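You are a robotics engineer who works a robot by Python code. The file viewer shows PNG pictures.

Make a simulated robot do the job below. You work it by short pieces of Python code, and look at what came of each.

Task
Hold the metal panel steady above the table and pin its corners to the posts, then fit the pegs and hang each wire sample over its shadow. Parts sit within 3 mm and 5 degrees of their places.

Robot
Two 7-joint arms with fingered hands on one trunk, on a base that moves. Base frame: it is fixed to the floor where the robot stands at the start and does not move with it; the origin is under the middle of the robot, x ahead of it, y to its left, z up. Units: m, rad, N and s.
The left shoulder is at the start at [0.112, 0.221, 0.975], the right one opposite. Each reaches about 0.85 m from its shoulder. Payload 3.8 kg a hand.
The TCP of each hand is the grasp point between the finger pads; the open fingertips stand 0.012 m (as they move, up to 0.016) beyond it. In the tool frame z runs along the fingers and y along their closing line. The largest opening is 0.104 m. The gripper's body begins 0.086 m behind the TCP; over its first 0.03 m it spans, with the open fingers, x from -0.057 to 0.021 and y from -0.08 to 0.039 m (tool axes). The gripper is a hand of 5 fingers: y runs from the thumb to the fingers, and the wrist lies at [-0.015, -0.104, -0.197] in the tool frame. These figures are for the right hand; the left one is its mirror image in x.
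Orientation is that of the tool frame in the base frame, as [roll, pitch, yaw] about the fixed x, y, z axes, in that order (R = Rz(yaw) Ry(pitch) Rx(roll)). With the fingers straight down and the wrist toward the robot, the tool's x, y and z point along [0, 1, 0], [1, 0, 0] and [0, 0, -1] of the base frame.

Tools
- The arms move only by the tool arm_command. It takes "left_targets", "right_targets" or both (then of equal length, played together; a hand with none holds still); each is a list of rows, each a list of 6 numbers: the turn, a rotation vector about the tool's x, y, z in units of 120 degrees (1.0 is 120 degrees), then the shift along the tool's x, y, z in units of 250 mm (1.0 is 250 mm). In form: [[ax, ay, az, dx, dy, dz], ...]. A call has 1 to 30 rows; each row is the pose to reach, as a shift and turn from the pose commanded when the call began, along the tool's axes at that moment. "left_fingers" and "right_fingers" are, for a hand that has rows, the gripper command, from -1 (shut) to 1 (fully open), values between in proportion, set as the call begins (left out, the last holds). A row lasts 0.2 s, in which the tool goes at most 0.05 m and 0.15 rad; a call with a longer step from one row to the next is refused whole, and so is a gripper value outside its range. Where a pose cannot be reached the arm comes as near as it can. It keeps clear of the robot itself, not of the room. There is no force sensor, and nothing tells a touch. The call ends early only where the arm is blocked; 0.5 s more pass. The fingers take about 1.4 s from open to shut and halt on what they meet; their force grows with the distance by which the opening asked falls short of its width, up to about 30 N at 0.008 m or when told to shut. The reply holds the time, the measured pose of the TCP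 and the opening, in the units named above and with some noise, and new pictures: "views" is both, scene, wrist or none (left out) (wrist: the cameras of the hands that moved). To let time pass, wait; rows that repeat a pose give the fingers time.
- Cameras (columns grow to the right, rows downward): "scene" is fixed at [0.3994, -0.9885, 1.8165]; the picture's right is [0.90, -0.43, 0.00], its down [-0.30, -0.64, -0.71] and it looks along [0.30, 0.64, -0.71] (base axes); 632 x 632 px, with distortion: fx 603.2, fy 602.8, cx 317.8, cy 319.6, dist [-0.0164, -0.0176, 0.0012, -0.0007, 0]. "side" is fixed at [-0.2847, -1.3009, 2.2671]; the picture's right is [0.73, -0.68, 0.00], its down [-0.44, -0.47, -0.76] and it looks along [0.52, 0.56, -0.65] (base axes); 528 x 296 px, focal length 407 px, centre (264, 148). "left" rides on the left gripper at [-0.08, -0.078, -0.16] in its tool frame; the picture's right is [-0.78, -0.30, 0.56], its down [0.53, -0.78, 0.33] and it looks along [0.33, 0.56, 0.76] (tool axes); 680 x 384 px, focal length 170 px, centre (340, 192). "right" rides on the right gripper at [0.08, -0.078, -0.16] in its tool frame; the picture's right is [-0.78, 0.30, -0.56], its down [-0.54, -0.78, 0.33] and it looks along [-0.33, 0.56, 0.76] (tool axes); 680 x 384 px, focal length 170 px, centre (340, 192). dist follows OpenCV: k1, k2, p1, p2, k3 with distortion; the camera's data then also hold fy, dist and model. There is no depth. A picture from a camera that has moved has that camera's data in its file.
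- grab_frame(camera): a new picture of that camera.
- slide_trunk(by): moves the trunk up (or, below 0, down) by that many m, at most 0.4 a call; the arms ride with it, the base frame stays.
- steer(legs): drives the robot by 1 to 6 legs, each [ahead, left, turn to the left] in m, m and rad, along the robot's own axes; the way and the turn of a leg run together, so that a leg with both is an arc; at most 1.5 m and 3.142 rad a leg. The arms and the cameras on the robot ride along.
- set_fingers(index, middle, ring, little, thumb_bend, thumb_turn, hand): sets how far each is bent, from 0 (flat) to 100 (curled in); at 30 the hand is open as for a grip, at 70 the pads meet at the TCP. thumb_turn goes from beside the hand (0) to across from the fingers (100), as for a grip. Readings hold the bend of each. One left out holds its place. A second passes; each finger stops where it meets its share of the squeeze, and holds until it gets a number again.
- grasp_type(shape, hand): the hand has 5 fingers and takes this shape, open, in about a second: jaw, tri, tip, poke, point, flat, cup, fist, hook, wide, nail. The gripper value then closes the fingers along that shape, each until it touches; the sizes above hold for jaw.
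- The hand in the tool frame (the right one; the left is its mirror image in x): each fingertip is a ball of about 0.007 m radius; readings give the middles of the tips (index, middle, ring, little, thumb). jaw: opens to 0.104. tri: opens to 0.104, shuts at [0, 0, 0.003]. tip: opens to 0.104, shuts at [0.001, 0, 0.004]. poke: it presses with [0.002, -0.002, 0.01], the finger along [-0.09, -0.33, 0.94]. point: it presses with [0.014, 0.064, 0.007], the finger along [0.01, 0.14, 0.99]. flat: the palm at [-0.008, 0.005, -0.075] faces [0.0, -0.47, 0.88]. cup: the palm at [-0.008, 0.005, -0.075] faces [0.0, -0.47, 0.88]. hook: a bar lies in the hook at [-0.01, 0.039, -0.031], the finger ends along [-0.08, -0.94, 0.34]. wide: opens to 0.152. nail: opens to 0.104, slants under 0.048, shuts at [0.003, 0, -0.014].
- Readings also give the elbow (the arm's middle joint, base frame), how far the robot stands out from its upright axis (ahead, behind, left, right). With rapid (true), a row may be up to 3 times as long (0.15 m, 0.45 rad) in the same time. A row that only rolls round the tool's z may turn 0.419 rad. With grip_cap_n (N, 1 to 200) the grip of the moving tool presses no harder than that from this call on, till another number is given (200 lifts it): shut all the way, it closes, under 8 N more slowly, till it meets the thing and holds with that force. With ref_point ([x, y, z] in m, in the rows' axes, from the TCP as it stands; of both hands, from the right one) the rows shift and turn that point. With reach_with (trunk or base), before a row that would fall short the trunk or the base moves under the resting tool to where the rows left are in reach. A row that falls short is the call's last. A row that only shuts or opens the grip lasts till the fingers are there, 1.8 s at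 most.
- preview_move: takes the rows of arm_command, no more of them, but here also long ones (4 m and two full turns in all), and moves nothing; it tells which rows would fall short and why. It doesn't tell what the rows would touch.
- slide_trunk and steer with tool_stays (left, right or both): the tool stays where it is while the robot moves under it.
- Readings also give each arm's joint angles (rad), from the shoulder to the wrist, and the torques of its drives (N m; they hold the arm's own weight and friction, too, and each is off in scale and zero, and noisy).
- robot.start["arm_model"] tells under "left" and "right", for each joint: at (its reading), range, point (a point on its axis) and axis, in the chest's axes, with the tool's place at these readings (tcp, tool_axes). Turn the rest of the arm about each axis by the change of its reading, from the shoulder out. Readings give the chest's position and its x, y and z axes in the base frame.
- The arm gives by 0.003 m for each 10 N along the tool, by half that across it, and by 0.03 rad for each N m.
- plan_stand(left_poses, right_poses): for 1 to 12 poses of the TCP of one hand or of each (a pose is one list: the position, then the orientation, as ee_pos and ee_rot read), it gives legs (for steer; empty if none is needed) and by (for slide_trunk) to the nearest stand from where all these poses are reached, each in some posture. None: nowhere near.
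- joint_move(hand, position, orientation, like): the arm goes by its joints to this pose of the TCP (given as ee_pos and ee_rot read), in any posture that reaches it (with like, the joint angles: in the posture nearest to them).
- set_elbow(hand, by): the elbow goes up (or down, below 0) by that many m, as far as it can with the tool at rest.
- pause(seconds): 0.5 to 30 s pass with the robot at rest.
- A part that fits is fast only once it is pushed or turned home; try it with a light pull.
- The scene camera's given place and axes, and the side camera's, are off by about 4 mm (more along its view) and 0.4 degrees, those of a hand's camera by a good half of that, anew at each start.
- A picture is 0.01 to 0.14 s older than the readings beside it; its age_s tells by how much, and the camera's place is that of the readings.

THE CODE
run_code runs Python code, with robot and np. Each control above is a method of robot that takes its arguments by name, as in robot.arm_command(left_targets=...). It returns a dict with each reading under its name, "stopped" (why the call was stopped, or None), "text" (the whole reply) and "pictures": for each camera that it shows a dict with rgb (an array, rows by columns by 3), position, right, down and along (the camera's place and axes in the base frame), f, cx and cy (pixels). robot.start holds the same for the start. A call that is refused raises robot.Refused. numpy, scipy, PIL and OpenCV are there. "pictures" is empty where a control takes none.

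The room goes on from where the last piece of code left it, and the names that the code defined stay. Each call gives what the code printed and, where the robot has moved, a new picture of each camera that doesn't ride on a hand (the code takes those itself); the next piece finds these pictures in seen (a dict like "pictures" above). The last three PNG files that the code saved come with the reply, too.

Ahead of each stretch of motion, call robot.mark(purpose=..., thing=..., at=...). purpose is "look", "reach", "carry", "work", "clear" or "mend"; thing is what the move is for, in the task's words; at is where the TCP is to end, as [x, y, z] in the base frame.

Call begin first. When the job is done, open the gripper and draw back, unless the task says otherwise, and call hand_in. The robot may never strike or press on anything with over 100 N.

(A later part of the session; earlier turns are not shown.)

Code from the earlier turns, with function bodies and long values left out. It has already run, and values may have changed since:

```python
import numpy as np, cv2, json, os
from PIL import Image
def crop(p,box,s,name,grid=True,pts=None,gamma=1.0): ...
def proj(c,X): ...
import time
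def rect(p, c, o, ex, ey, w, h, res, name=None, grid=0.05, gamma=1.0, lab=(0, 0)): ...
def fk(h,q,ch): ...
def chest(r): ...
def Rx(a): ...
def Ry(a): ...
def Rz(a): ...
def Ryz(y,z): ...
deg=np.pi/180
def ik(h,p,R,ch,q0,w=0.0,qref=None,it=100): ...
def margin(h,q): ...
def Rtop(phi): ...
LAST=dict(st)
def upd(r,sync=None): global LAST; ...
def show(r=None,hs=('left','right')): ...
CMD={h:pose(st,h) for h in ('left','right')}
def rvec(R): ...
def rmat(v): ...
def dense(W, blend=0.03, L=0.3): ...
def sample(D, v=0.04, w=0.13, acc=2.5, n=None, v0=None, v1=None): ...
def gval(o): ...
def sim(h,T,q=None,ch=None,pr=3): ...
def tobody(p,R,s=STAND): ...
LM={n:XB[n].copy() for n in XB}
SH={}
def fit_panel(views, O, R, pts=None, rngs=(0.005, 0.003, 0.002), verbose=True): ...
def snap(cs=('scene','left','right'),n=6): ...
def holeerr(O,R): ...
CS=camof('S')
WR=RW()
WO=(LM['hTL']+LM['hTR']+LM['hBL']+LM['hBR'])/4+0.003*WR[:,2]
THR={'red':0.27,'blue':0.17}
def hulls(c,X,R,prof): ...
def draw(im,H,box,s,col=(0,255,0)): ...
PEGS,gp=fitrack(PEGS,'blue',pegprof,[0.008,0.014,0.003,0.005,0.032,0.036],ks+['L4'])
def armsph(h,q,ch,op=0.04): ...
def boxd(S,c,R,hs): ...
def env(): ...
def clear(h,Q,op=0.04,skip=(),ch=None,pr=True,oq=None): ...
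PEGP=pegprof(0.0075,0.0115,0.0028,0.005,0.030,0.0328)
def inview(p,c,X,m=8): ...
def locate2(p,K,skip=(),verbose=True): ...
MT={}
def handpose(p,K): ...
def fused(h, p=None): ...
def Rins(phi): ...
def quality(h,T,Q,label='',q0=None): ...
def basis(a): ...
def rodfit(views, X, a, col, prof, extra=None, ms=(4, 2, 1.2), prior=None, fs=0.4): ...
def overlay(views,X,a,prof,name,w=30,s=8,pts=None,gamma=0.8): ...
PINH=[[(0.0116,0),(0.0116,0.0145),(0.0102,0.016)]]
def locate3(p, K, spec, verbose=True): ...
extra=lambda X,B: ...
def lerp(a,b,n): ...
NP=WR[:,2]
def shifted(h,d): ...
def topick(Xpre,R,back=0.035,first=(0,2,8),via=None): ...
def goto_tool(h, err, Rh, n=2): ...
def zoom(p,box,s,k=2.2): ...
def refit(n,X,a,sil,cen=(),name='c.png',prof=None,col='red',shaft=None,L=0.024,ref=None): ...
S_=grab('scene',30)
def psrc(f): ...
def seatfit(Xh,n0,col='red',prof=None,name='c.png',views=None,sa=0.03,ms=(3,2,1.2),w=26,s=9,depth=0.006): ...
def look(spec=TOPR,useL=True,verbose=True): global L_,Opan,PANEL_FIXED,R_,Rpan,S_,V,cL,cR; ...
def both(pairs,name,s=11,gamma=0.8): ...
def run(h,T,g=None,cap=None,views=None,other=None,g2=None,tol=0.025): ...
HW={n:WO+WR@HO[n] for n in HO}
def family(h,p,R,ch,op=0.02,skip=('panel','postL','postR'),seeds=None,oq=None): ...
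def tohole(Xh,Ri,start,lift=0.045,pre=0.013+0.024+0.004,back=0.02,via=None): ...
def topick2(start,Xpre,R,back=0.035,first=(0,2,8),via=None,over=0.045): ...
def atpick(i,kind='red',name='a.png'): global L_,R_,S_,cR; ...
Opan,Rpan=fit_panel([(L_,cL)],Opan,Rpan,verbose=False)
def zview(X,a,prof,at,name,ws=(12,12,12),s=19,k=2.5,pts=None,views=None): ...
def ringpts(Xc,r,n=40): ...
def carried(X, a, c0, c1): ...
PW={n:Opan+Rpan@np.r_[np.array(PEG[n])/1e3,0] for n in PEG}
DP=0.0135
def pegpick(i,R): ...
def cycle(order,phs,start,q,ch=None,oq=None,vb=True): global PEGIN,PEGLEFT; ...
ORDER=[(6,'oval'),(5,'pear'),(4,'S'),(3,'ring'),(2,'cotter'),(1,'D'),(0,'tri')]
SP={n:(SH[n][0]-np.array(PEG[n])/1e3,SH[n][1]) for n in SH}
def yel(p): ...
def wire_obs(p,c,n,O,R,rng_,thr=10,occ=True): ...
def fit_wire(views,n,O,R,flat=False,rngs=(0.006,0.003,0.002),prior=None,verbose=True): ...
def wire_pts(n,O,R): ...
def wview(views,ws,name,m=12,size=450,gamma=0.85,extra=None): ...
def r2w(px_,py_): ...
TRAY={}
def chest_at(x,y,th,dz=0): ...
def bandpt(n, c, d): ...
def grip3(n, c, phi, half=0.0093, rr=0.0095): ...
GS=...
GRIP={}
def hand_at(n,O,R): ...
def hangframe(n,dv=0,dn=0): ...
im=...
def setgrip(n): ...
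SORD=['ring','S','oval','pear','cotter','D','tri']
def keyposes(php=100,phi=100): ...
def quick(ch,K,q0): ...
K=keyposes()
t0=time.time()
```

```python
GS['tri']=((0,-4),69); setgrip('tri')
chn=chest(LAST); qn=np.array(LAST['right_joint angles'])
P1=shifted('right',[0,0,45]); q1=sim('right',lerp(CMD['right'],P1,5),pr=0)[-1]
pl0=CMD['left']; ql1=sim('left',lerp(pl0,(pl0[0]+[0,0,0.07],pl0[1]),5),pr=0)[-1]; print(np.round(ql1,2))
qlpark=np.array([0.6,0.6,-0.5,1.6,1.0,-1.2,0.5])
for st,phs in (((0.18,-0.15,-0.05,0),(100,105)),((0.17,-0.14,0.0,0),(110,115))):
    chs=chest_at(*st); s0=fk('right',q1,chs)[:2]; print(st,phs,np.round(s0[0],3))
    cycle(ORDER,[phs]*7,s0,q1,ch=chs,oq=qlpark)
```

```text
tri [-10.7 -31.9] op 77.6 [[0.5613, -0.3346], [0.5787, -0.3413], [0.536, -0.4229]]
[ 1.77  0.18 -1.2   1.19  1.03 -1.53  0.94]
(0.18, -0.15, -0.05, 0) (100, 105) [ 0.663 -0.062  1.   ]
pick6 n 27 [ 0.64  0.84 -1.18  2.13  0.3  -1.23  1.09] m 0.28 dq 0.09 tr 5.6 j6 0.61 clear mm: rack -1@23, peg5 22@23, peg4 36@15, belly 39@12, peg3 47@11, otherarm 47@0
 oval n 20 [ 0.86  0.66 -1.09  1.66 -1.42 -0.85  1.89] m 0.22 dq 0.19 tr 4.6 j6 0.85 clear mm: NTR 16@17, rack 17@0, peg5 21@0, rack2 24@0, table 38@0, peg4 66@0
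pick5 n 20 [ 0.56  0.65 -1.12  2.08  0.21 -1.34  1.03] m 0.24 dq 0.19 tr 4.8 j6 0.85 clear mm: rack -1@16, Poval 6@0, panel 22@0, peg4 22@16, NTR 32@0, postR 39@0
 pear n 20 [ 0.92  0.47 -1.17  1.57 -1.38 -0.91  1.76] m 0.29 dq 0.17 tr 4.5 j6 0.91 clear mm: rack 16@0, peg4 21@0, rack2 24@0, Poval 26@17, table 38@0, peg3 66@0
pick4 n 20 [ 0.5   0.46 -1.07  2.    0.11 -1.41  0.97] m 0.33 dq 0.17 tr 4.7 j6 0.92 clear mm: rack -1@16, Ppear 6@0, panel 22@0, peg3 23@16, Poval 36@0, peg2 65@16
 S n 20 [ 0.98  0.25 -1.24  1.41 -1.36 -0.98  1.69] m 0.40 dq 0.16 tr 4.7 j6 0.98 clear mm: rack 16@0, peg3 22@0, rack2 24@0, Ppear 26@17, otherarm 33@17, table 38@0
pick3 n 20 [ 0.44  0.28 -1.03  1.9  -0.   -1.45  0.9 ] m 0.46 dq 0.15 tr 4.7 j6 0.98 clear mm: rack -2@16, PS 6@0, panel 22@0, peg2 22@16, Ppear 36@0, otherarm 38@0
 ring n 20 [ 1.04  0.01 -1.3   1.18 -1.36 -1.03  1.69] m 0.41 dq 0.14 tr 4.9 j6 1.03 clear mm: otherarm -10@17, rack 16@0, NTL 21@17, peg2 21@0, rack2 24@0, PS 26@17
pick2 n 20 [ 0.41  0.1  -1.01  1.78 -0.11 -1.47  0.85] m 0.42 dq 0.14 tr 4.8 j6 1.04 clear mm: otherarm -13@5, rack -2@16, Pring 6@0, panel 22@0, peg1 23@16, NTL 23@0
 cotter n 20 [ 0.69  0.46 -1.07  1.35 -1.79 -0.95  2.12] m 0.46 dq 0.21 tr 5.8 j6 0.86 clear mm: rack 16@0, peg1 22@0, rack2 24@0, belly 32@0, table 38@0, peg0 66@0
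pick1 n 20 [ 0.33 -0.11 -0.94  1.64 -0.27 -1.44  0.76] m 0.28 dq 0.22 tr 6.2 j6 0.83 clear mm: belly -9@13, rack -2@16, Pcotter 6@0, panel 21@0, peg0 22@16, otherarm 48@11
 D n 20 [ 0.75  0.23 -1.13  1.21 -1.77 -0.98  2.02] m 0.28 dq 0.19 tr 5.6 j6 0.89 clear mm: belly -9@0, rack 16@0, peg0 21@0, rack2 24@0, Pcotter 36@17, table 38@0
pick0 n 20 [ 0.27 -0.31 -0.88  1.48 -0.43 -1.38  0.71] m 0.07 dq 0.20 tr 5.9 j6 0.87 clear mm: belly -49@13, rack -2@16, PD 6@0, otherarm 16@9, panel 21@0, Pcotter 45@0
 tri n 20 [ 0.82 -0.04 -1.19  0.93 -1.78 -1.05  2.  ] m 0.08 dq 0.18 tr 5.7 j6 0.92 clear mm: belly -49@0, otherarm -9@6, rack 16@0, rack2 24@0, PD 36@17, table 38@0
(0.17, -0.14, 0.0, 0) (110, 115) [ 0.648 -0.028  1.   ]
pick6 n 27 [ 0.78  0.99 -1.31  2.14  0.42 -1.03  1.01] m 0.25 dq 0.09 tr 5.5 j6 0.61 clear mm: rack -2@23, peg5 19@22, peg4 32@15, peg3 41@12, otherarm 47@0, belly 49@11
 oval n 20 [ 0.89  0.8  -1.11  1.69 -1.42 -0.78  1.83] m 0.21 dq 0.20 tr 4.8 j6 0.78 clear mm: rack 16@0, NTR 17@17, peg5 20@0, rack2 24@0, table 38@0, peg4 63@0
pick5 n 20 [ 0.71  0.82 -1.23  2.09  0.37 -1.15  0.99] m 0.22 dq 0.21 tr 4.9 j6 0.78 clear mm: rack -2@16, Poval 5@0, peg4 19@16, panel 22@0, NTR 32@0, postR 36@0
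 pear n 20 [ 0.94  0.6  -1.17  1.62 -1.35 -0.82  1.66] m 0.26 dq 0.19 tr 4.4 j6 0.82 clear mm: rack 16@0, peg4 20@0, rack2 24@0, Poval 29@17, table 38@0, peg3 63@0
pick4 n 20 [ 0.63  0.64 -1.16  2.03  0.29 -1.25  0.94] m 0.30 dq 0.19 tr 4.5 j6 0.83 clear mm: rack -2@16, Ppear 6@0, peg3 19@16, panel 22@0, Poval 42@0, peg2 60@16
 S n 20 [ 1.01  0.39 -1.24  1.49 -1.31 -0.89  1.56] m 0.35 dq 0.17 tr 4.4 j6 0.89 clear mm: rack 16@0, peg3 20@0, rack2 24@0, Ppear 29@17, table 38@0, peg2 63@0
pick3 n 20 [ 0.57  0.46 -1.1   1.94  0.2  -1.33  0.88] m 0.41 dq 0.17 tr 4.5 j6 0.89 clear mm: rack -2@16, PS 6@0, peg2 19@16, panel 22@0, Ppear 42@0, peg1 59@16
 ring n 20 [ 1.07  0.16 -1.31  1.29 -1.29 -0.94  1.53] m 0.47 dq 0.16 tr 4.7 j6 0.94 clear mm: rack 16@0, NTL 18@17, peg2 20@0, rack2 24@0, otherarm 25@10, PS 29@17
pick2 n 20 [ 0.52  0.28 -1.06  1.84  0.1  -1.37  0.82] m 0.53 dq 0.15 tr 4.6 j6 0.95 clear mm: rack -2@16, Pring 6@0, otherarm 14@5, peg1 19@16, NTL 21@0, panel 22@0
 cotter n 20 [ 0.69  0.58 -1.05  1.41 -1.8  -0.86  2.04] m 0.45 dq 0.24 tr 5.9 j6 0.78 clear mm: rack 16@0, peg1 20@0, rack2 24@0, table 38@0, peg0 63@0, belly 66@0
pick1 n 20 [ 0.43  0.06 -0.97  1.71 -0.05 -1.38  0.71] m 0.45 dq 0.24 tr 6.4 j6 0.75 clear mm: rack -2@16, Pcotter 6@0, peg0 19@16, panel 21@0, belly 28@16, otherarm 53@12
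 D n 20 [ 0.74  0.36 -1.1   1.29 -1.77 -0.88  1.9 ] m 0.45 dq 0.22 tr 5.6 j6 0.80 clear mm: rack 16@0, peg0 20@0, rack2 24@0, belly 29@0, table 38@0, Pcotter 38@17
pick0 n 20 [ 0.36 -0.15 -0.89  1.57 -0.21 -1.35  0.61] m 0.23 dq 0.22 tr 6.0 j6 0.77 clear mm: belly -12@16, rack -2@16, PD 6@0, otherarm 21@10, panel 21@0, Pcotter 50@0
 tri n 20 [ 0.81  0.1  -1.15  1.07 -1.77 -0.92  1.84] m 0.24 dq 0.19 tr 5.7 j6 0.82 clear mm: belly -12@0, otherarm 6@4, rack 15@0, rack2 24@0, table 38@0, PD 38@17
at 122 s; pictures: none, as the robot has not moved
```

```python
def sample_paths(start,order):
    out=[]; st=start
    for n in order:
        pk=hand_at(n,*TRAY[n]); T=topick2(st,pk[0],pk[1],first=(0,3,12),back=0.03,over=0.04); out.append(('pk'+n,T))
        hg=hand_at(n,*hangframe(n)); W=[pk,(pk[0]+[0,0,0.05],pk[1]),(hg[0]+NP*0.055+[0,0,0.005],hg[1]),(hg[0]+NP*0.022+[0,0,0.005],hg[1])]
        T=sample(dense(W,0.025),v=0.045,w=0.14,v0=(0.012,0.008),v1=(0.012,0.005)); T+=lerp(T[-1],hg,2); out.append(('hg'+n,T)); st=hg
    return out
def peg_paths(start,order,php,phi):
    out=[]; st=start
    for i,n in order:
        R=Rtop(php*deg); pk=pegpick(i,R); out.append(('pk%d'%i,topick2(st,pk,R,first=(2,6,16),back=0.03)))
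        T2=tohole(PW[n],Rins(phi*deg),(pk,R),lift=0.04,pre=DP+0.01+0.005); T2+=lerp(T2[-1],(PW[n]+NP*DP,T2[-1][1]),2); out.append(('in'+n,T2)); st=T2[-1]
    return out
def evalseq(seq,q,ch,pr=False):
    res=[]
    for lab,T in seq:
        Q=[]; e=0
        for p,R in T: q2,ee=ik('right',p,R,ch,q,it=6); Q.append(q2); e=max(e,ee); q=q2
        Q=np.array(Q); bel=9
        for x in Q[::3]:
            S,nh=armsph('right',x,ch); L=(S[nh:,:3]-ch[0])@ch[1]; bel=min(bel,(np.hypot(np.clip(np.hypot(L[:,0],L[:,1])-0.13,0,None),L[:,2]+0.19)-0.045-S[nh:,3]).min())
        res.append((lab,min(margin('right',x) for x in Q),np.abs(np.diff(Q,axis=0)).max(),np.abs(np.diff(Q,axis=0)).sum(),e,bel,q))
        if pr: print('%9s n %d m %.2f dq %.2f tr %.1f e %.4f belly %.0f'%((lab,len(T))+res[-1][1:5]+(bel*1e3,)),np.round(q,2))
    return res
def summ(res):
    k=lambda i,f: (lambda a:'%s %.2f'%(a[0],a[i]))(f(res,key=lambda a:a[i]))
    return 'margin '+k(1,min)+' | dq '+k(2,max)+' | err '+k(4,max)+' | belly '+k(5,min)+' | travel %.0f'%sum(a[3] for a in res)
SORD=['ring','S','oval','pear','D','cotter','tri']; t0=time.time()
for st in ((0.17,-0.14,0.0,0),(0.15,-0.15,0.15,0),(0.19,-0.09,-0.05,0),(0.16,-0.10,0.1,0)):
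    chs=chest_at(*st); s0=fk('right',q1,chs)[:2]
    for php,phi in ((110,115),(122,110),(122,130)):
        seq=peg_paths(s0,ORDER,php,phi); r1=evalseq(seq,q1,chs); r2=evalseq(sample_paths(seq[-1][1][-1],SORD),r1[-1][-1],chs)
        print(st,php,phi,'\n   ',summ(r1),'\n   ',summ(r2[:10]),'\n   ',summ(r2[10:]))
print(time.time()-t0)
```

```text
(0.17, -0.14, 0.0, 0) 110 115 
    margin inoval 0.21 | dq pk1 0.24 | err pk6 0.00 | belly intri -0.01 | travel 72 
    margin pkD 0.20 | dq pkpear 0.53 | err hgoval 0.00 | belly hgD 0.03 | travel 84 
    margin pkcotter 0.00 | dq pkcotter 1.50 | err pkcotter 0.10 | belly pkcotter 0.03 | travel 44
(0.17, -0.14, 0.0, 0) 122 110 
    margin inoval 0.22 | dq pk1 0.28 | err pk6 0.00 | belly intri 0.01 | travel 77 
    margin hgoval 0.00 | dq hgpear 0.65 | err hgD 0.03 | belly pkD -0.07 | travel 85 
    margin pkcotter 0.00 | dq pkcotter 1.50 | err pkcotter 0.10 | belly pkcotter -0.01 | travel 44
(0.17, -0.14, 0.0, 0) 122 130 
    margin inoval 0.22 | dq pk1 0.33 | err pk6 0.00 | belly intri 0.01 | travel 72 
    margin hgoval 0.00 | dq hgpear 0.65 | err hgD 0.03 | belly pkD -0.07 | travel 84 
    margin pkcotter 0.00 | dq pkcotter 1.50 | err pkcotter 0.10 | belly pkcotter -0.01 | travel 44
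(0.15, -0.15, 0.15, 0) 110 115 
    margin inoval 0.17 | dq pk1 0.20 | err pk6 0.00 | belly intri 0.03 | travel 66 
    margin pkD 0.15 | dq hgoval 0.52 | err hgD 0.00 | belly hgring 0.08 | travel 72 
    margin pkcotter 0.00 | dq pkcotter 0.98 | err hgtri 0.22 | belly pkcotter 0.08 | travel 32
(0.15, -0.15, 0.15, 0) 122 110 
    margin inoval 0.18 | dq pk1 0.21 | err pk5 0.00 | belly intri 0.06 | travel 69 
    margin pkD 0.15 | dq hgoval 0.52 | err hgD 0.00 | belly hgring 0.08 | travel 72 
    margin pkcotter 0.00 | dq pkcotter 0.97 | err hgtri 0.22 | belly pkcotter 0.08 | travel 32
(0.15, -0.15, 0.15, 0) 122 130 
    margin inoval 0.18 | dq pk1 0.23 | err pk4 0.00 | belly intri 0.06 | travel 65 
    margin pkD 0.15 | dq hgoval 0.52 | err hgD 0.00 | belly hgring 0.08 | travel 71 
    margin pkcotter 0.00 | dq pkcotter 0.98 | err hgtri 0.22 | belly pkcotter 0.08 | travel 32
(0.19, -0.09, -0.05, 0) 110 115 
    margin pk5 0.15 | dq pk1 0.26 | err pk6 0.00 | belly pk0 0.01 | travel 73 
    margin pkD 0.20 | dq hgoval 0.49 | err pkD 0.00 | belly hgD 0.04 | travel 85 
    margin pkcotter 0.00 | dq pkcotter 1.73 | err pkcotter 0.16 | belly hgtri -0.06 | travel 46
(0.19, -0.09, -0.05, 0) 122 110 
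    margin pk5 0.17 | dq pk1 0.29 | err pk5 0.00 | belly intri 0.04 | travel 79 
    margin hgD 0.00 | dq pkpear 0.59 | err hgD 0.15 | belly pkpear 0.04 | travel 89 
    margin pkcotter 0.00 | dq pktri 0.39 | err hgtri 0.23 | belly hgtri 0.13 | travel 23
(0.19, -0.09, -0.05, 0) 122 130 
    margin pk5 0.18 | dq pk1 0.36 | err pk1 0.00 | belly intri 0.03 | travel 76 
    margin hgoval 0.00 | dq hgoval 0.55 | err hgD 0.00 | belly hgoval -0.05 | travel 92 
    margin pkcotter 0.00 | dq pkcotter 1.73 | err pkcotter 0.16 | belly hgtri -0.06 | travel 46
(0.16, -0.1, 0.1, 0) 110 115 
    margin pk5 0.15 | dq pk1 0.21 | err pk5 0.00 | belly intri 0.06 | travel 68 
    margin pkD 0.19 | dq hgoval 0.61 | err hgoval 0.00 | belly hgring 0.09 | travel 75 
    margin pkcotter 0.00 | dq pkcotter 1.70 | err hgtri 0.20 | belly pkcotter 0.10 | travel 39
(0.16, -0.1, 0.1, 0) 122 110 
    margin pk5 0.16 | dq pk1 0.22 | err pk5 0.00 | belly pk6 0.06 | travel 72 
    margin pkD 0.19 | dq hgoval 0.61 | err hgoval 0.00 | belly hgring 0.09 | travel 75 
    margin pkcotter 0.00 | dq pkcotter 1.70 | err hgtri 0.20 | belly pkcotter 0.10 | travel 39
(0.16, -0.1, 0.1, 0) 122 130 
    margin pk5 0.17 | dq pk1 0.25 | err pk3 0.00 | belly pk6 0.06 | travel 68 
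    margin pkD 0.19 | dq hgoval 0.61 | err hgoval 0.00 | belly hgring 0.09 | travel 74 
    margin pkcotter 0.00 | dq pkcotter 1.69 | err hgtri 0.20 | belly pkcotter 0.10 | travel 39
9.957903385162354
at 122 s; pictures: none, as the robot has not moved
```

```python
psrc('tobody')
ST=(0.155,-0.145,0.13); b0=np.array(LAST['robot x, y, heading']); dth=ST[2]-b0[2]
d=(Rz(-b0[2])@np.r_[np.array(ST[:2])-b0[:2],0])[:2]
A=np.array([[np.sin(dth),-(1-np.cos(dth))],[1-np.cos(dth),np.sin(dth)]])/dth; leg=np.linalg.solve(A,d); print('leg',leg,dth)
for t in (0,0.15,0.3,0.5,0.75,1):
    th=dth*t+1e-9; A=np.array([[np.sin(th),-(1-np.cos(th))],[1-np.cos(th),np.sin(th)]])/th; xy=b0[:2]+(Rz(b0[2])@np.r_[A@leg*t,0])[:2]; chs=chest_at(xy[0],xy[1],b0[2]+th)
    print(t,np.round(xy,3),'R',np.round(fk('right',q1,chs)[0],3),end=' '); clear('right',[q1],0.03,(),chs,oq=[ql1]); print('      L',np.round(fk('left',ql1,chs)[0],3),end=' '); clear('left',[ql1],0.03,(),chs,oq=[q1])
chs=chest_at(*ST); s0=fk('right',q1,chs)[:2]; seq=peg_paths(s0,ORDER,112,115); seq+=sample_paths(seq[-1][1][-1],SORD[:5])
q=q1; SW=[]
for lab,T in seq:
    for k,(p,R) in enumerate(T):
        q,e=ik('right',p,R,chs,q,it=6)
        if k%3==0: SW.append(armsph('right',q,chs)[0])
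SW=np.concatenate(SW); tL,RL=MT['L']; tg=np.array([PW[n] for n in PW]+[PW['tri']-[0,0,0.07],PW['cotter']-[0,0,0.08]])
def parkcost(q,pr=False):
    p,R,P,A=fk('left',q,chs); cp=p+R@tL; cR_=R@RL; D=(tg-cp)@cR_; uv=D[:,:2]/np.maximum(D[:,2:],0.02)*170; dist=np.linalg.norm(D,axis=1)
    S,nh=armsph('left',q,chs,0.03); dr=(np.linalg.norm(S[:,None,:3]-SW[None,::2,:3],axis=2)-S[:,None,3]-SW[None,::2,3]).min(); de=min(boxd(S,*b).min() for b in ENV.values())
    n_=(cp-WO)@NP
    c=np.sum(np.clip(np.abs(uv)-[250,140],0,None)**2)/2000+dist.mean()*20+((n_-0.13)/0.06)**2+(max(0,0.07-dr)/0.015)**2+(max(0,0.09-de)/0.015)**2+np.sum((q-ql1)**2)*0.4+(max(0,0.3-margin('left',q))/0.08)**2
    if pr: print('tcp',np.round(p,3),'cam',np.round(cp,3),'dist',np.round(dist,2),'uv',np.round(uv).tolist(),'dr %.3f de %.3f m %.2f'%(dr,de,margin('left',q)),np.round(q,2))
    return c
from scipy.optimize import minimize
ENV=env(); q0_,e=ik('left',np.array([0.76,0.15,1.2]),fk('left',ql1,chs)[1],chs,ql1); s=minimize(parkcost,q0_,method='Powell',options=dict(maxfev=1500,xtol=0.01,ftol=0.002)); qpark=s.x; print(parkcost(qpark,True))
```

```text
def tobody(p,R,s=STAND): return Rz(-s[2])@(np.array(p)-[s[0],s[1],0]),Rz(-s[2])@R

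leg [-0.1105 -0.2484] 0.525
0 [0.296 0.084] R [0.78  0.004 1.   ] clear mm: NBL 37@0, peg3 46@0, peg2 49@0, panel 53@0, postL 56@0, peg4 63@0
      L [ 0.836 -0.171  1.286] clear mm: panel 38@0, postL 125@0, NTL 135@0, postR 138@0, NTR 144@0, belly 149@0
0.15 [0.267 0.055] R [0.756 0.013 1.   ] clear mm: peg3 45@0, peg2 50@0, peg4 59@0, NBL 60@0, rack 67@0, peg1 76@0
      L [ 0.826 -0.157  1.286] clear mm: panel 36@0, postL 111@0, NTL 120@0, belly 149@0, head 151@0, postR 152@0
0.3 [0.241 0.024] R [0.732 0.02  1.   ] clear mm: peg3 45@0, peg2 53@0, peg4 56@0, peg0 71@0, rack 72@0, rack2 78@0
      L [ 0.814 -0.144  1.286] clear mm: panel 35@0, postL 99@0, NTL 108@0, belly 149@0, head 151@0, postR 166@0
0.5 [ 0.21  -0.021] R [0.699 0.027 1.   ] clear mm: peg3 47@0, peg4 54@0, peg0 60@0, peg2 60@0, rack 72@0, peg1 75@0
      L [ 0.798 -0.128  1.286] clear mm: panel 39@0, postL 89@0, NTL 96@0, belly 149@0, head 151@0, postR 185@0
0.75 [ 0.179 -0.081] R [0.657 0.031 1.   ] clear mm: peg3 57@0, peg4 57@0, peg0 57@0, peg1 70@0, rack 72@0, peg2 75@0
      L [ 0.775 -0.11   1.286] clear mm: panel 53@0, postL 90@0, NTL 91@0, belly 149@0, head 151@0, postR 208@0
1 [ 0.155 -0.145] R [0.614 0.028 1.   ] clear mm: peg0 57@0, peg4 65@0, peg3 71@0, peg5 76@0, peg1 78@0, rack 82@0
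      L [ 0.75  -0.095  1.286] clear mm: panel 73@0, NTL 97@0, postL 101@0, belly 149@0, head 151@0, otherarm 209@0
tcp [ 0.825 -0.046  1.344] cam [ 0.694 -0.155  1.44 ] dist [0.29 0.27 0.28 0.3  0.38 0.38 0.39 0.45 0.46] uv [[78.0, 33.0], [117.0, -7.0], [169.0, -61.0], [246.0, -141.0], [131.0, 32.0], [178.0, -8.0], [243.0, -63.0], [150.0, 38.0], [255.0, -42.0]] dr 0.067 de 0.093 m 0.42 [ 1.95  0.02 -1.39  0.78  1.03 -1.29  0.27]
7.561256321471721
at 122 s; pictures: none, as the robot has not moved
```

```python
SW=SW[SW[:,1]>-0.22]; print(len(SW))
def pc2(q):
    p=fk('left',q,chs)[0]; return parkcost(q)-np.sum((q-ql1)**2)*0.3+(max(0,0.11-p[1])/0.02)**2
outs=[]; R00=fk('left',ql1,chs)[1]
for pp_,RR_ in ((np.array([0.78,0.15,1.2]),Rz(-0.6)@R00),(np.array([0.8,0.14,1.18]),Rz(-0.6)@Ry(-0.6)@R00),(np.array([0.8,0.14,1.18]),Rx(-0.6)@Rz(-0.5)@R00)):
    q0_,e=ik('left',pp_,RR_,chs,ql1); s=minimize(pc2,q0_,method='Powell',options=dict(maxfev=1500,xtol=0.01,ftol=0.002)); outs.append((s.fun,s.x)); print(round(s.fun,2),end=' '); parkcost(s.x,True)
```

```text
5047
8.87 tcp [0.856 0.11  1.287] cam [0.686 0.099 1.385] dist [0.28 0.33 0.39 0.45 0.38 0.43 0.49 0.43 0.54] uv [[135.0, -19.0], [176.0, -61.0], [217.0, -101.0], [256.0, -142.0], [173.0, 22.0], [212.0, -19.0], [251.0, -59.0], [184.0, 47.0], [255.0, -22.0]] dr 0.133 de 0.087 m 0.95 [ 1.65  0.59 -1.21  0.99  1.65 -0.77 -0.29]
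8.8 tcp [0.781 0.108 1.059] cam [0.698 0.203 1.208] dist [0.3  0.36 0.44 0.51 0.34 0.42 0.5  0.37 0.52] uv [[200.0, -18.0], [222.0, 9.0], [239.0, 29.0], [252.0, 45.0], [111.0, 26.0], [138.0, 42.0], [160.0, 56.0], [74.0, 38.0], [120.0, 63.0]] dr 0.109 de 0.090 m 0.93 [ 1.    0.79 -1.    1.23  1.93 -0.59  0.61]
8.27 tcp [0.811 0.126 1.071] cam [0.716 0.18  1.234] dist [0.27 0.34 0.41 0.48 0.32 0.4  0.48 0.36 0.51] uv [[149.0, -134.0], [193.0, -138.0], [227.0, -140.0], [254.0, -143.0], [113.0, -41.0], [150.0, -53.0], [181.0, -62.0], [94.0, -8.0], [153.0, -27.0]] dr 0.100 de 0.088 m 0.61 [ 1.26  0.48 -0.89  0.64  1.86 -1.04 -0.31]
at 122 s; pictures: none, as the robot has not moved
```

```python
qpark=outs[2][1]
p,R=CMD['right']; Tr=[(p+NP*d/1e3,R) for d in (-1,1,8,20,33,41)]
p,R=CMD['left']; Tl=[(p+np.array([0,0,d/1e3]),R) for d in (0,3,16,38,60,72)]
robot.mark(purpose='clear',thing='metal panel and bottom left pin',at=[float(x) for x in Tr[-1][0]])
run('right',Tr,g=gval(0.03),other=Tl,g2=gval(0.03)); show()
S_,L_,R_=snap(); O,R=fit_panel([(S_,CS)],Opan,Rpan,verbose=False); holeerr(O,R)
Image.fromarray(np.vstack([L_['rgb'],R_['rgb']])).save('a.png')
```

```text
left [ 0.836  -0.1701  1.2883] [3.074 0.087 1.16 ] open 0.0315  dev mm [ 0.4  1.3 -0.1] mrad [-2. -5. -1.]
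   q [1.765, 0.178, -1.182, 1.194, 1.018, -1.539, 0.939] tau [16.25, 0.93, 6.54, 1.39, -0.63, 0.58, 0.07] bend [59.0, 59.0, 59.0, 59.0, 58.0, 100.0]
right [0.7835 0.005  0.9991] [-1.574  0.961 -1.612] open 0.0312  dev mm [-0.5  1.2 -1.3] mrad [1. 2. 2.]
   q [1.414, 0.449, -1.993, 1.881, -0.314, -0.592, -0.29] tau [13.77, -0.36, 7.49, 1.23, -0.58, -0.27, -0.01] bend [58.0, 59.0, 95.0, 96.0, 57.0, 100.0]
t 124.6 base [0.2955, 0.084, -0.395] chest [0.2759, 0.0915, 1.2778] [0.9243, -0.3804, -0.0323]
TL [-0.69 -2.26 -0.21]  TR [-0.69 -2.48 -0.36]  BL [-0.83 -2.26 -0.27]  BR [-0.83 -2.48 -0.42]
at 125 s; pictures: scene, side, a.png
```

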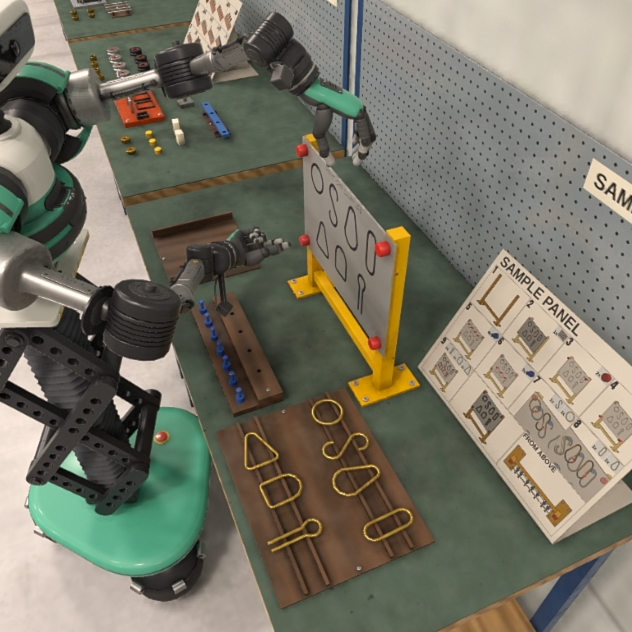

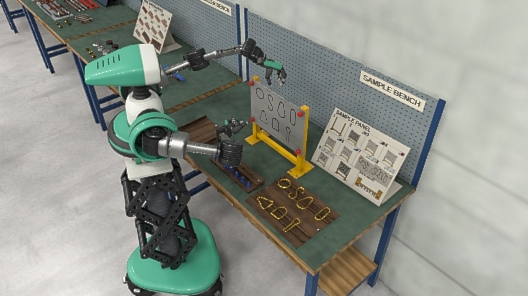

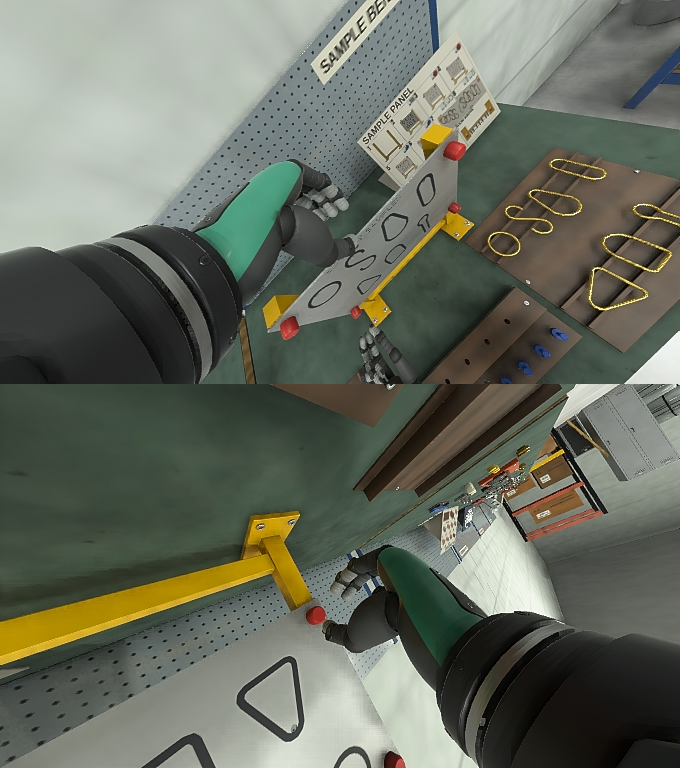

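```python
SPEC2={1:['front','back','left','right','vbl'],-1:['front','back','left','right']}
cL=locate3(L_,'L',SPEC2); Opan,Rpan=fit_panel([(L_,cL)],Opan,Rpan,verbose=False); holeerr(Opan,Rpan)
PANEL_FIXED=(Opan,Rpan); cR=locate2(R_,'R'); PANEL_FIXED=None
ims=[]
for n in HW:
    vs=[(L_,cL,1),(S_,CS,0.8)]+([(R_,cR,1)] if n=='BL' else [])
    X,a,res=rodfit(vs,HW[n]+NP*0.001,NP,'red',PINH,None,ms=(2,1.2),prior=lambda X,B:(B[:,2]@WR)[:2]/0.003,fs=0.7); print(n,'res %.2f'%res,np.round((X-HW[n])@WR*1e3,2),np.round(a@WR,3))
    overlay(vs[:2],X,a,PINH,'t.png',w=14,s=12); ims.append(np.array(Image.open('t.png')))
Image.fromarray(np.vstack([np.hstack(ims[:2]),np.hstack(ims[2:])])).save('a.png'); os.remove('t.png')
```

```text
edges 69 d [ 0.   0.4 -0.1  0.2 -0.6 -1.2] res px 0.17
TL [ 0.54 -1.84  0.11]  TR [ 0.54 -1.51  0.18]  BL [ 0.75 -1.84  0.04]  BR [ 0.75 -1.51  0.11]  
locate R 2 0 140 d [ 0.  -1.2 -0.4 -4.   0.2 -3.3] res 0.14
TL res 0.17 [-0.24 -0.98  1.26] [-0. -0.  1.]
TR res 0.16 [ 0.04 -0.5   1.55] [0. 0. 1.]
BL res 0.23 [ 0.04 -1.22 -0.1 ] [-0. -0.  1.]
BR res 0.33 [ 0.75  0.01 -0.06] [-0. -0.  1.]
at 125 s; pictures: a.png
```

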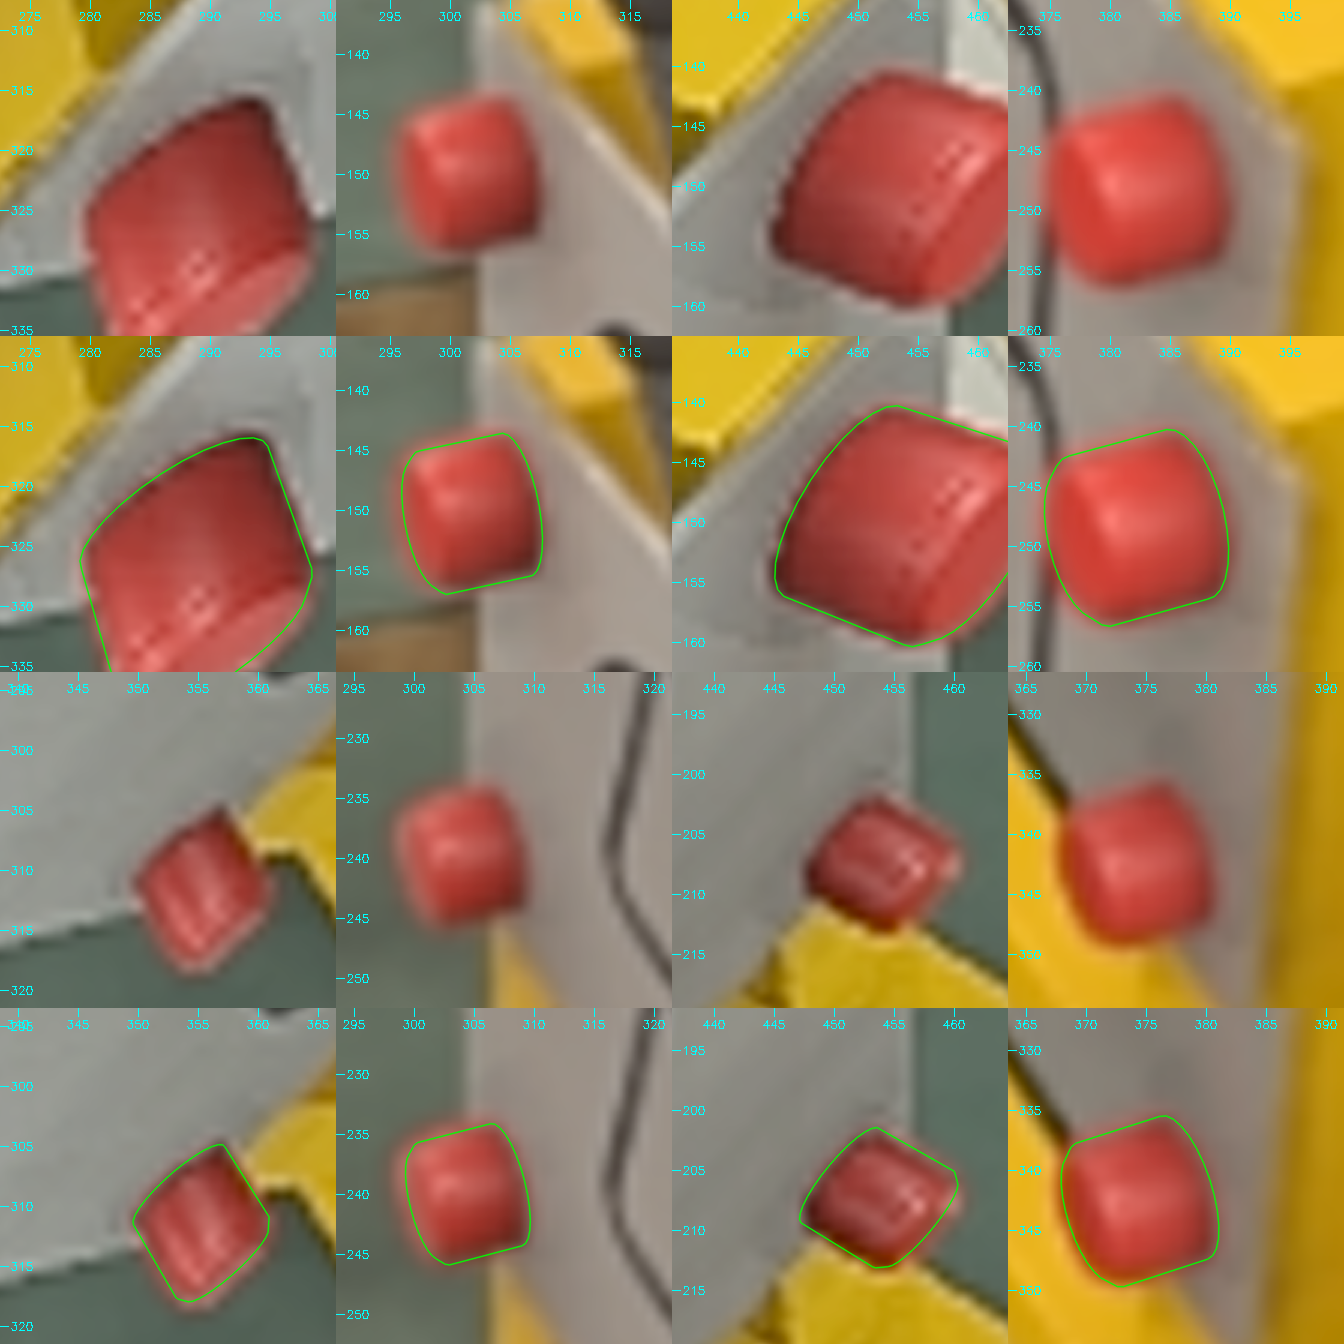

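```python
b0=np.array(LAST['robot x, y, heading']); Cb={h:tobody(CMD[h][0],CMD[h][1],b0) for h in CMD}
robot.mark(purpose='reach',thing='pegs',at=[0.614,0.028,1.0])
r=upd(robot.steer(legs=[[float(leg[0]),float(leg[1]),float(dth)]])); b1=np.array(LAST['robot x, y, heading'])
for h in Cb: CMD[h]=(Rz(b1[2])@Cb[h][0]+[b1[0],b1[1],0],Rz(b1[2])@Cb[h][1])
show(); print(r['text'][-300:])
for h in ('left','right'):
    r=robot.preview_move(**{h+'_targets':[[0,0,0,0,0,0]]}); print(r['text']); print(np.round(CMD[h][0]+np.array(LAST[h+'_fingertips'])@CMD[h][1].T,3).tolist())
```

```text
left [ 0.7513 -0.0992  1.2883] [3.073 0.087 1.683] open 0.0315  dev mm [ 1.6 -0.5 -0.1] mrad [ 1. -7. -7.]
   q [1.765, 0.18, -1.182, 1.196, 1.018, -1.539, 0.939] tau [16.85, 0.24, 6.37, 1.24, -0.68, 0.65, 0.05] bend [59.0, 59.0, 59.0, 59.0, 58.0, 100.0]
right [0.6185 0.0249 1.0004] [-1.576  0.96  -1.091] open 0.0312  dev mm [ 1.7 -1.6  0. ] mrad [-1.  3. -4.]
   q [1.415, 0.449, -1.993, 1.881, -0.312, -0.592, -0.29] tau [13.72, 0.01, 7.42, 1.28, -0.6, -0.25, -0.02] bend [58.0, 59.0, 95.0, 96.0, 57.0, 100.0]
t 127.4 base [0.1546, -0.1508, 0.134] chest [0.1353, -0.1521, 1.2788] [0.9906, 0.1327, -0.0316]
elbow: [0.4852, -0.4303, 1.2108]
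trunk travel left (down, up): [-0.349, 0.107]
robot x, y, heading: [0.1546, -0.1508, 0.134]
stands out: [0.654, 0.358, 0.357, 0.391]
chest position: [0.1353, -0.1521, 1.2788]
chest axes: [[0.9906, 0.1327, -0.0316], [-0.1328, 0.9911, 0.0008], [0.0315, 0.0034, 0.9995]]
every row is in reach
left fingertips at the last pose, as now bent (base frame): [[0.774, -0.102, 1.287], [0.772, -0.085, 1.286], [0.77, -0.069, 1.288], [0.769, -0.053, 1.299], [0.729, -0.101, 1.284]]
[[0.772, -0.102, 1.286], [0.77, -0.085, 1.286], [0.768, -0.07, 1.287], [0.768, -0.053, 1.298], [0.728, -0.101, 1.284]]
every row is in reach
right fingertips at the last pose, as now bent (base frame): [[0.615, 0.041, 0.979], [0.611, 0.049, 0.994], [0.566, 0.009, 1.024], [0.557, 0.011, 1.035], [0.63, 0.012, 1.013]]
[[0.614, 0.04, 0.98], [0.609, 0.049, 0.995], [0.564, 0.009, 1.024], [0.556, 0.01, 1.035], [0.629, 0.011, 1.014]]
at 127 s; pictures: scene, side
```

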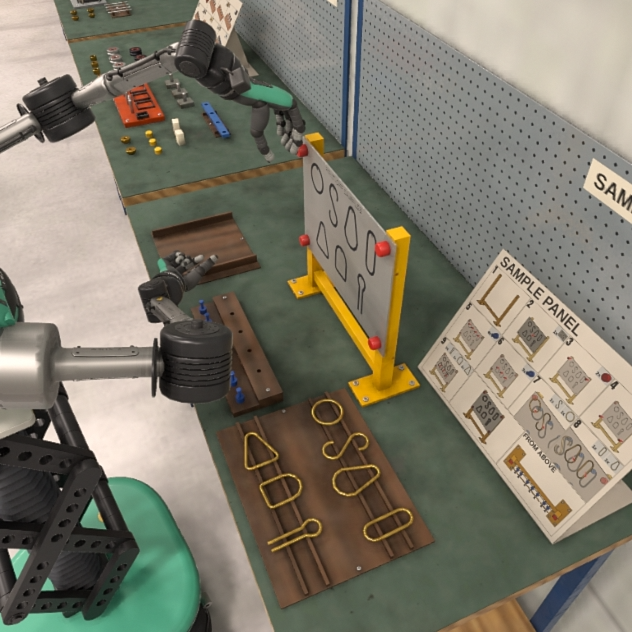

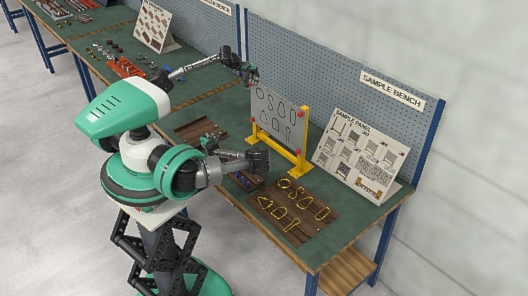

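```python
for h in CMD: CMD[h]=(CMD[h][0]+[0.0014,0.0002,0],CMD[h][1])
S_,L_,R_=snap(); O,R=fit_panel([(S_,CS)],Opan,Rpan,verbose=False); holeerr(O,R)
PANEL_FIXED=(Opan,Rpan); cL=locate2(L_,'L'); cR=locate2(R_,'R'); PANEL_FIXED=None
for K,h,p in (('L','left',L_),('R','right',R_)):
    ph,Rh=handpose(p,K); pf,Rf=fused(h,p); print(h,'cam - fused',np.round((ph-pf)*1e3,1),np.round(rvec(Rh@Rf.T)*1e3,1))
pts=np.concatenate([Opan+np.c_[SH[n][0],0*SH[n][0][:,0]][::6]@Rpan.T for n in SH]+[np.array([LM[n] for n in ('fL1','fL2','fR1','fR2','rk1','rk2','tr1')])])
Image.fromarray(np.vstack([crop(p,(0,0,680,384),2,None,pts=proj(c,pts[inview(p,c,pts,2)])) for p,c in ((L_,cL),(R_,cR))])).save('a.png')
```

```text
TL [-0.67 -2.24 -0.22]  TR [-0.67 -2.47 -0.34]  BL [-0.82 -2.24 -0.27]  BR [-0.82 -2.47 -0.4 ]  
locate L 7 6 578 d [-2.   2.3  1.8  0.3 -0.2 -0.8] res 0.16
locate R 3 3 42 d [-4.  -0.5  3.1 -4.1 -1.8 -2.4] res 0.3
left cam - fused [-0.9 -0.5 -0.8] [-0.6  2.8 -0.2]
right cam - fused [ 2.  -2.8 -1.8] [ 4.4  0.3 -0.6]
at 127 s; pictures: a.png
```

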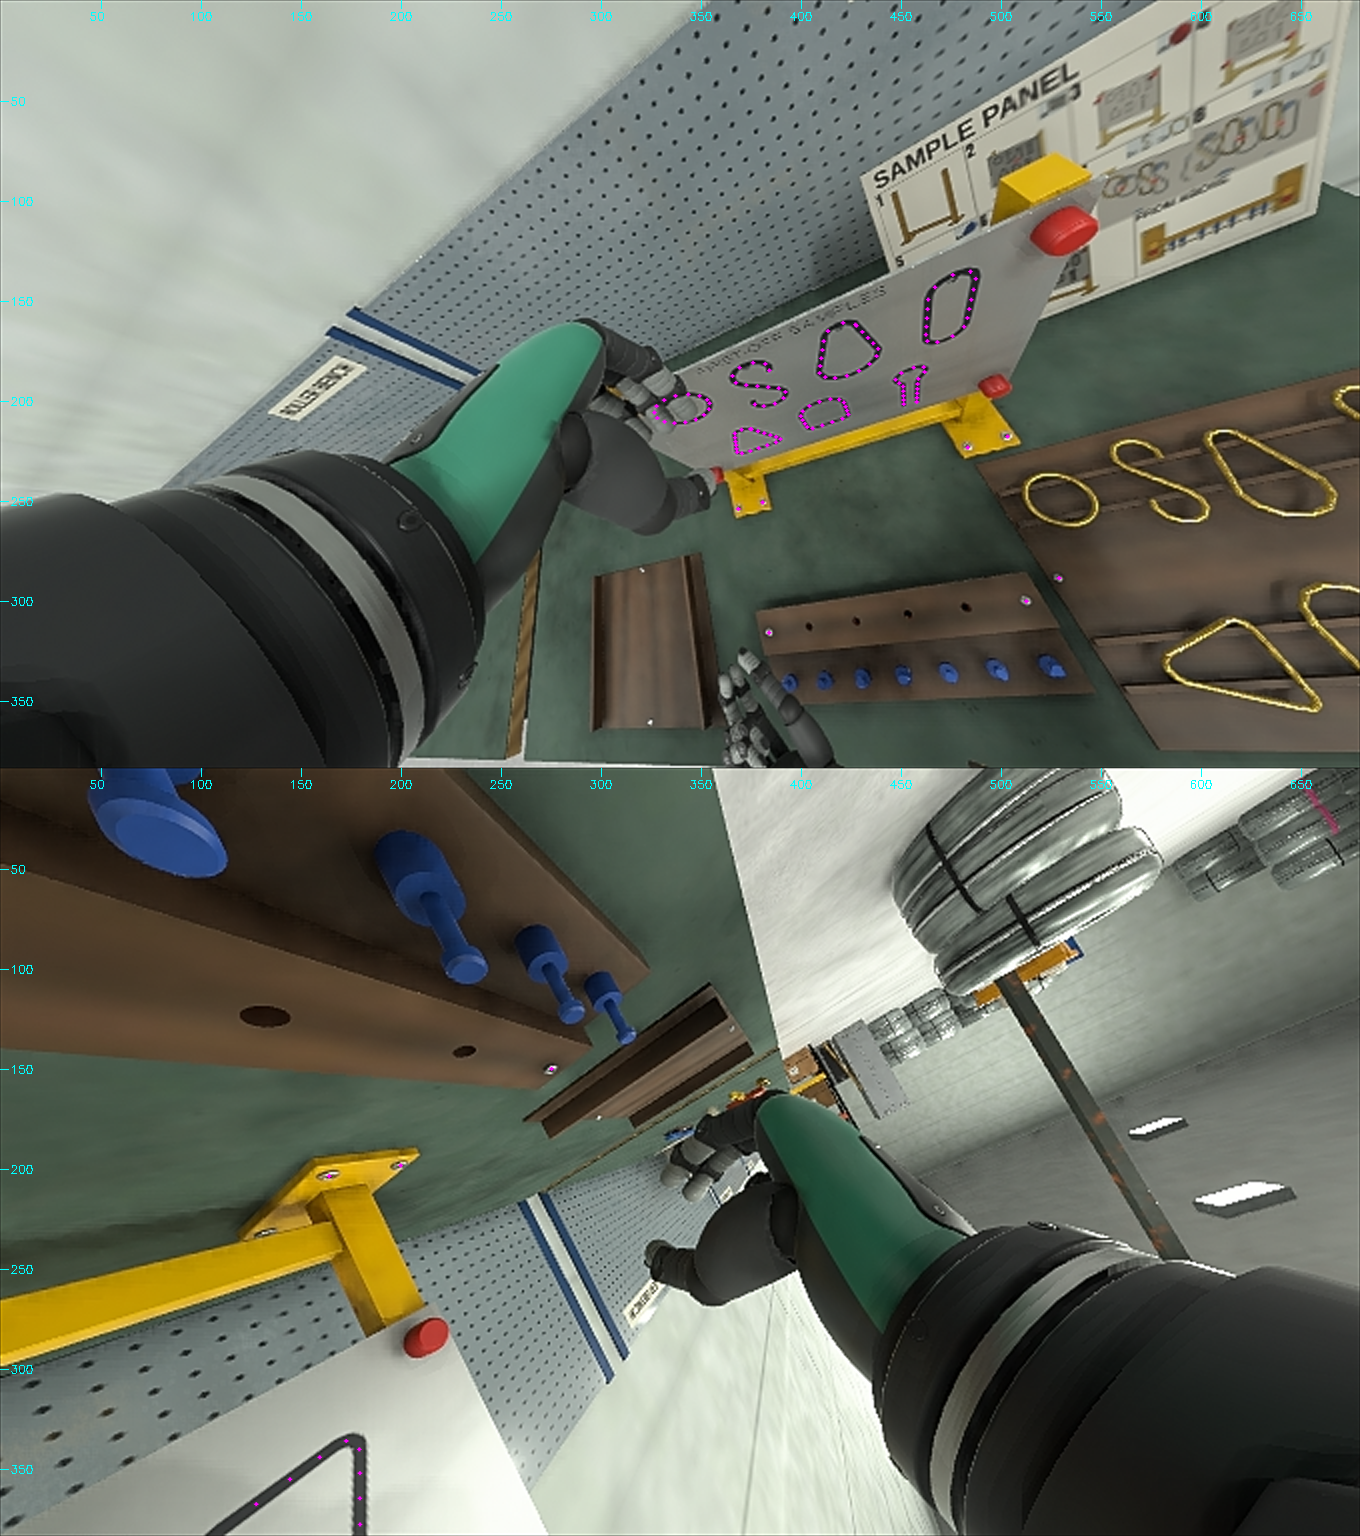

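```python
print(PEGP,THR)
tl=[]
for i in (2,1,0):
    X,a,res=rodfit([(R_,cR,1),(L_,cL,0.7),(S_,CS,0.7)],PEGS[i],np.array([0,0,1.]),'blue',PEGP,ms=(4,2,1.2)); print(i,np.round((X-PEGS[i])*1e3,2),np.round(a,3),res)
    uv=proj(cR,X+a*0.016); w=(48,32,24)[2-i]; box=np.round(np.r_[uv-w,uv+w]); s=230/w; im=crop(R_,box,s,None,gamma=0.7); tl.append(np.vstack([im,draw(im.copy(),hulls(cR,X,basis(a),PEGP),box,s)]))
Image.fromarray(np.hstack([cv2.resize(t,(460,920)) for t in tl])).save('a.png')
chs=chest(LAST); qn=np.array(LAST['right_joint angles']); ql=np.array(LAST['left_joint angles'])
Ppark=fk('left',qpark,chest_at(*ST))[:2]; pl=CMD['left']
mid=(np.array([0.77,0.11,1.24]),rmat(rvec(Ppark[1]@pl[1].T)*0.55)@pl[1])
Tl=sample(dense([pl,mid,Ppark],0.08),v=0.04); Ql=sim('left',Tl,pr=0); print(len(Tl),np.round(Ql[-1],2),min(margin('left',q) for q in Ql))
Ri=Rins(110*deg); XT=HW['TR']+WR@[0,-0.0005,0.0175]; Pp=(XT+NP*(0.011+0.008)-Ri[:,1]*0.004,Ri)
Tr=sample(dense([CMD['right'],(CMD['right'][0]+[0.01,-0.04,0.04],CMD['right'][1]),(Pp[0]+NP*0.04,Ri),Pp],0.04),v=0.045,w=0.14,v1=(0.012,0.005)); Qr=sim('right',Tr,pr=0); quality('right',Tr,Qr)
n_=max(len(Tl),len(Tr)); Tl+=[Tl[-1]]*(n_-len(Tl)); Ql+=[Ql[-1]]*(n_-len(Ql)); clear('right',Qr,0.0,oq=Ql); clear('left',Ql,0.03,oq=Qr)
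```

```text
[[(0.0075, 0), (0.0075, 0.0115)], [(0.0028, 0.0115), (0.0028, 0.03)], [(0.005, 0.03), (0.005, 0.0328)]] {'red': 0.27, 'blue': 0.17}
2 [-1.78 -1.97  3.66] [-0.035 -0.045  0.998] 0.1987247066087507
1 [-0.26 -0.73  0.95] [-0.01  -0.026  1.   ] 0.1838043678380819
0 [-0.21 -1.53  1.38] [-0.012 -0.043  0.999] 0.19863723684111206
12 [ 1.24  0.44 -0.76  0.6   1.74 -1.08 -0.33] 0.47700978963123175
 n 19 end [ 0.63  1.06 -0.85  1.85 -1.4  -0.84  1.92] margin 0.45 maxdq 0.37 travel 8.6 min|j6| 0.25 err 0.0000 elbow [ 0.34 -0.59  1.15]
clear mm: NTR 9@18, panel 25@18, postR 28@18, peg6 61@7, peg0 64@0, peg4 66@0
clear mm: NTL 46@4, panel 54@4, postL 57@4, NBL 112@11, belly 124@11, head 159@0
at 127 s; pictures: a.png
```

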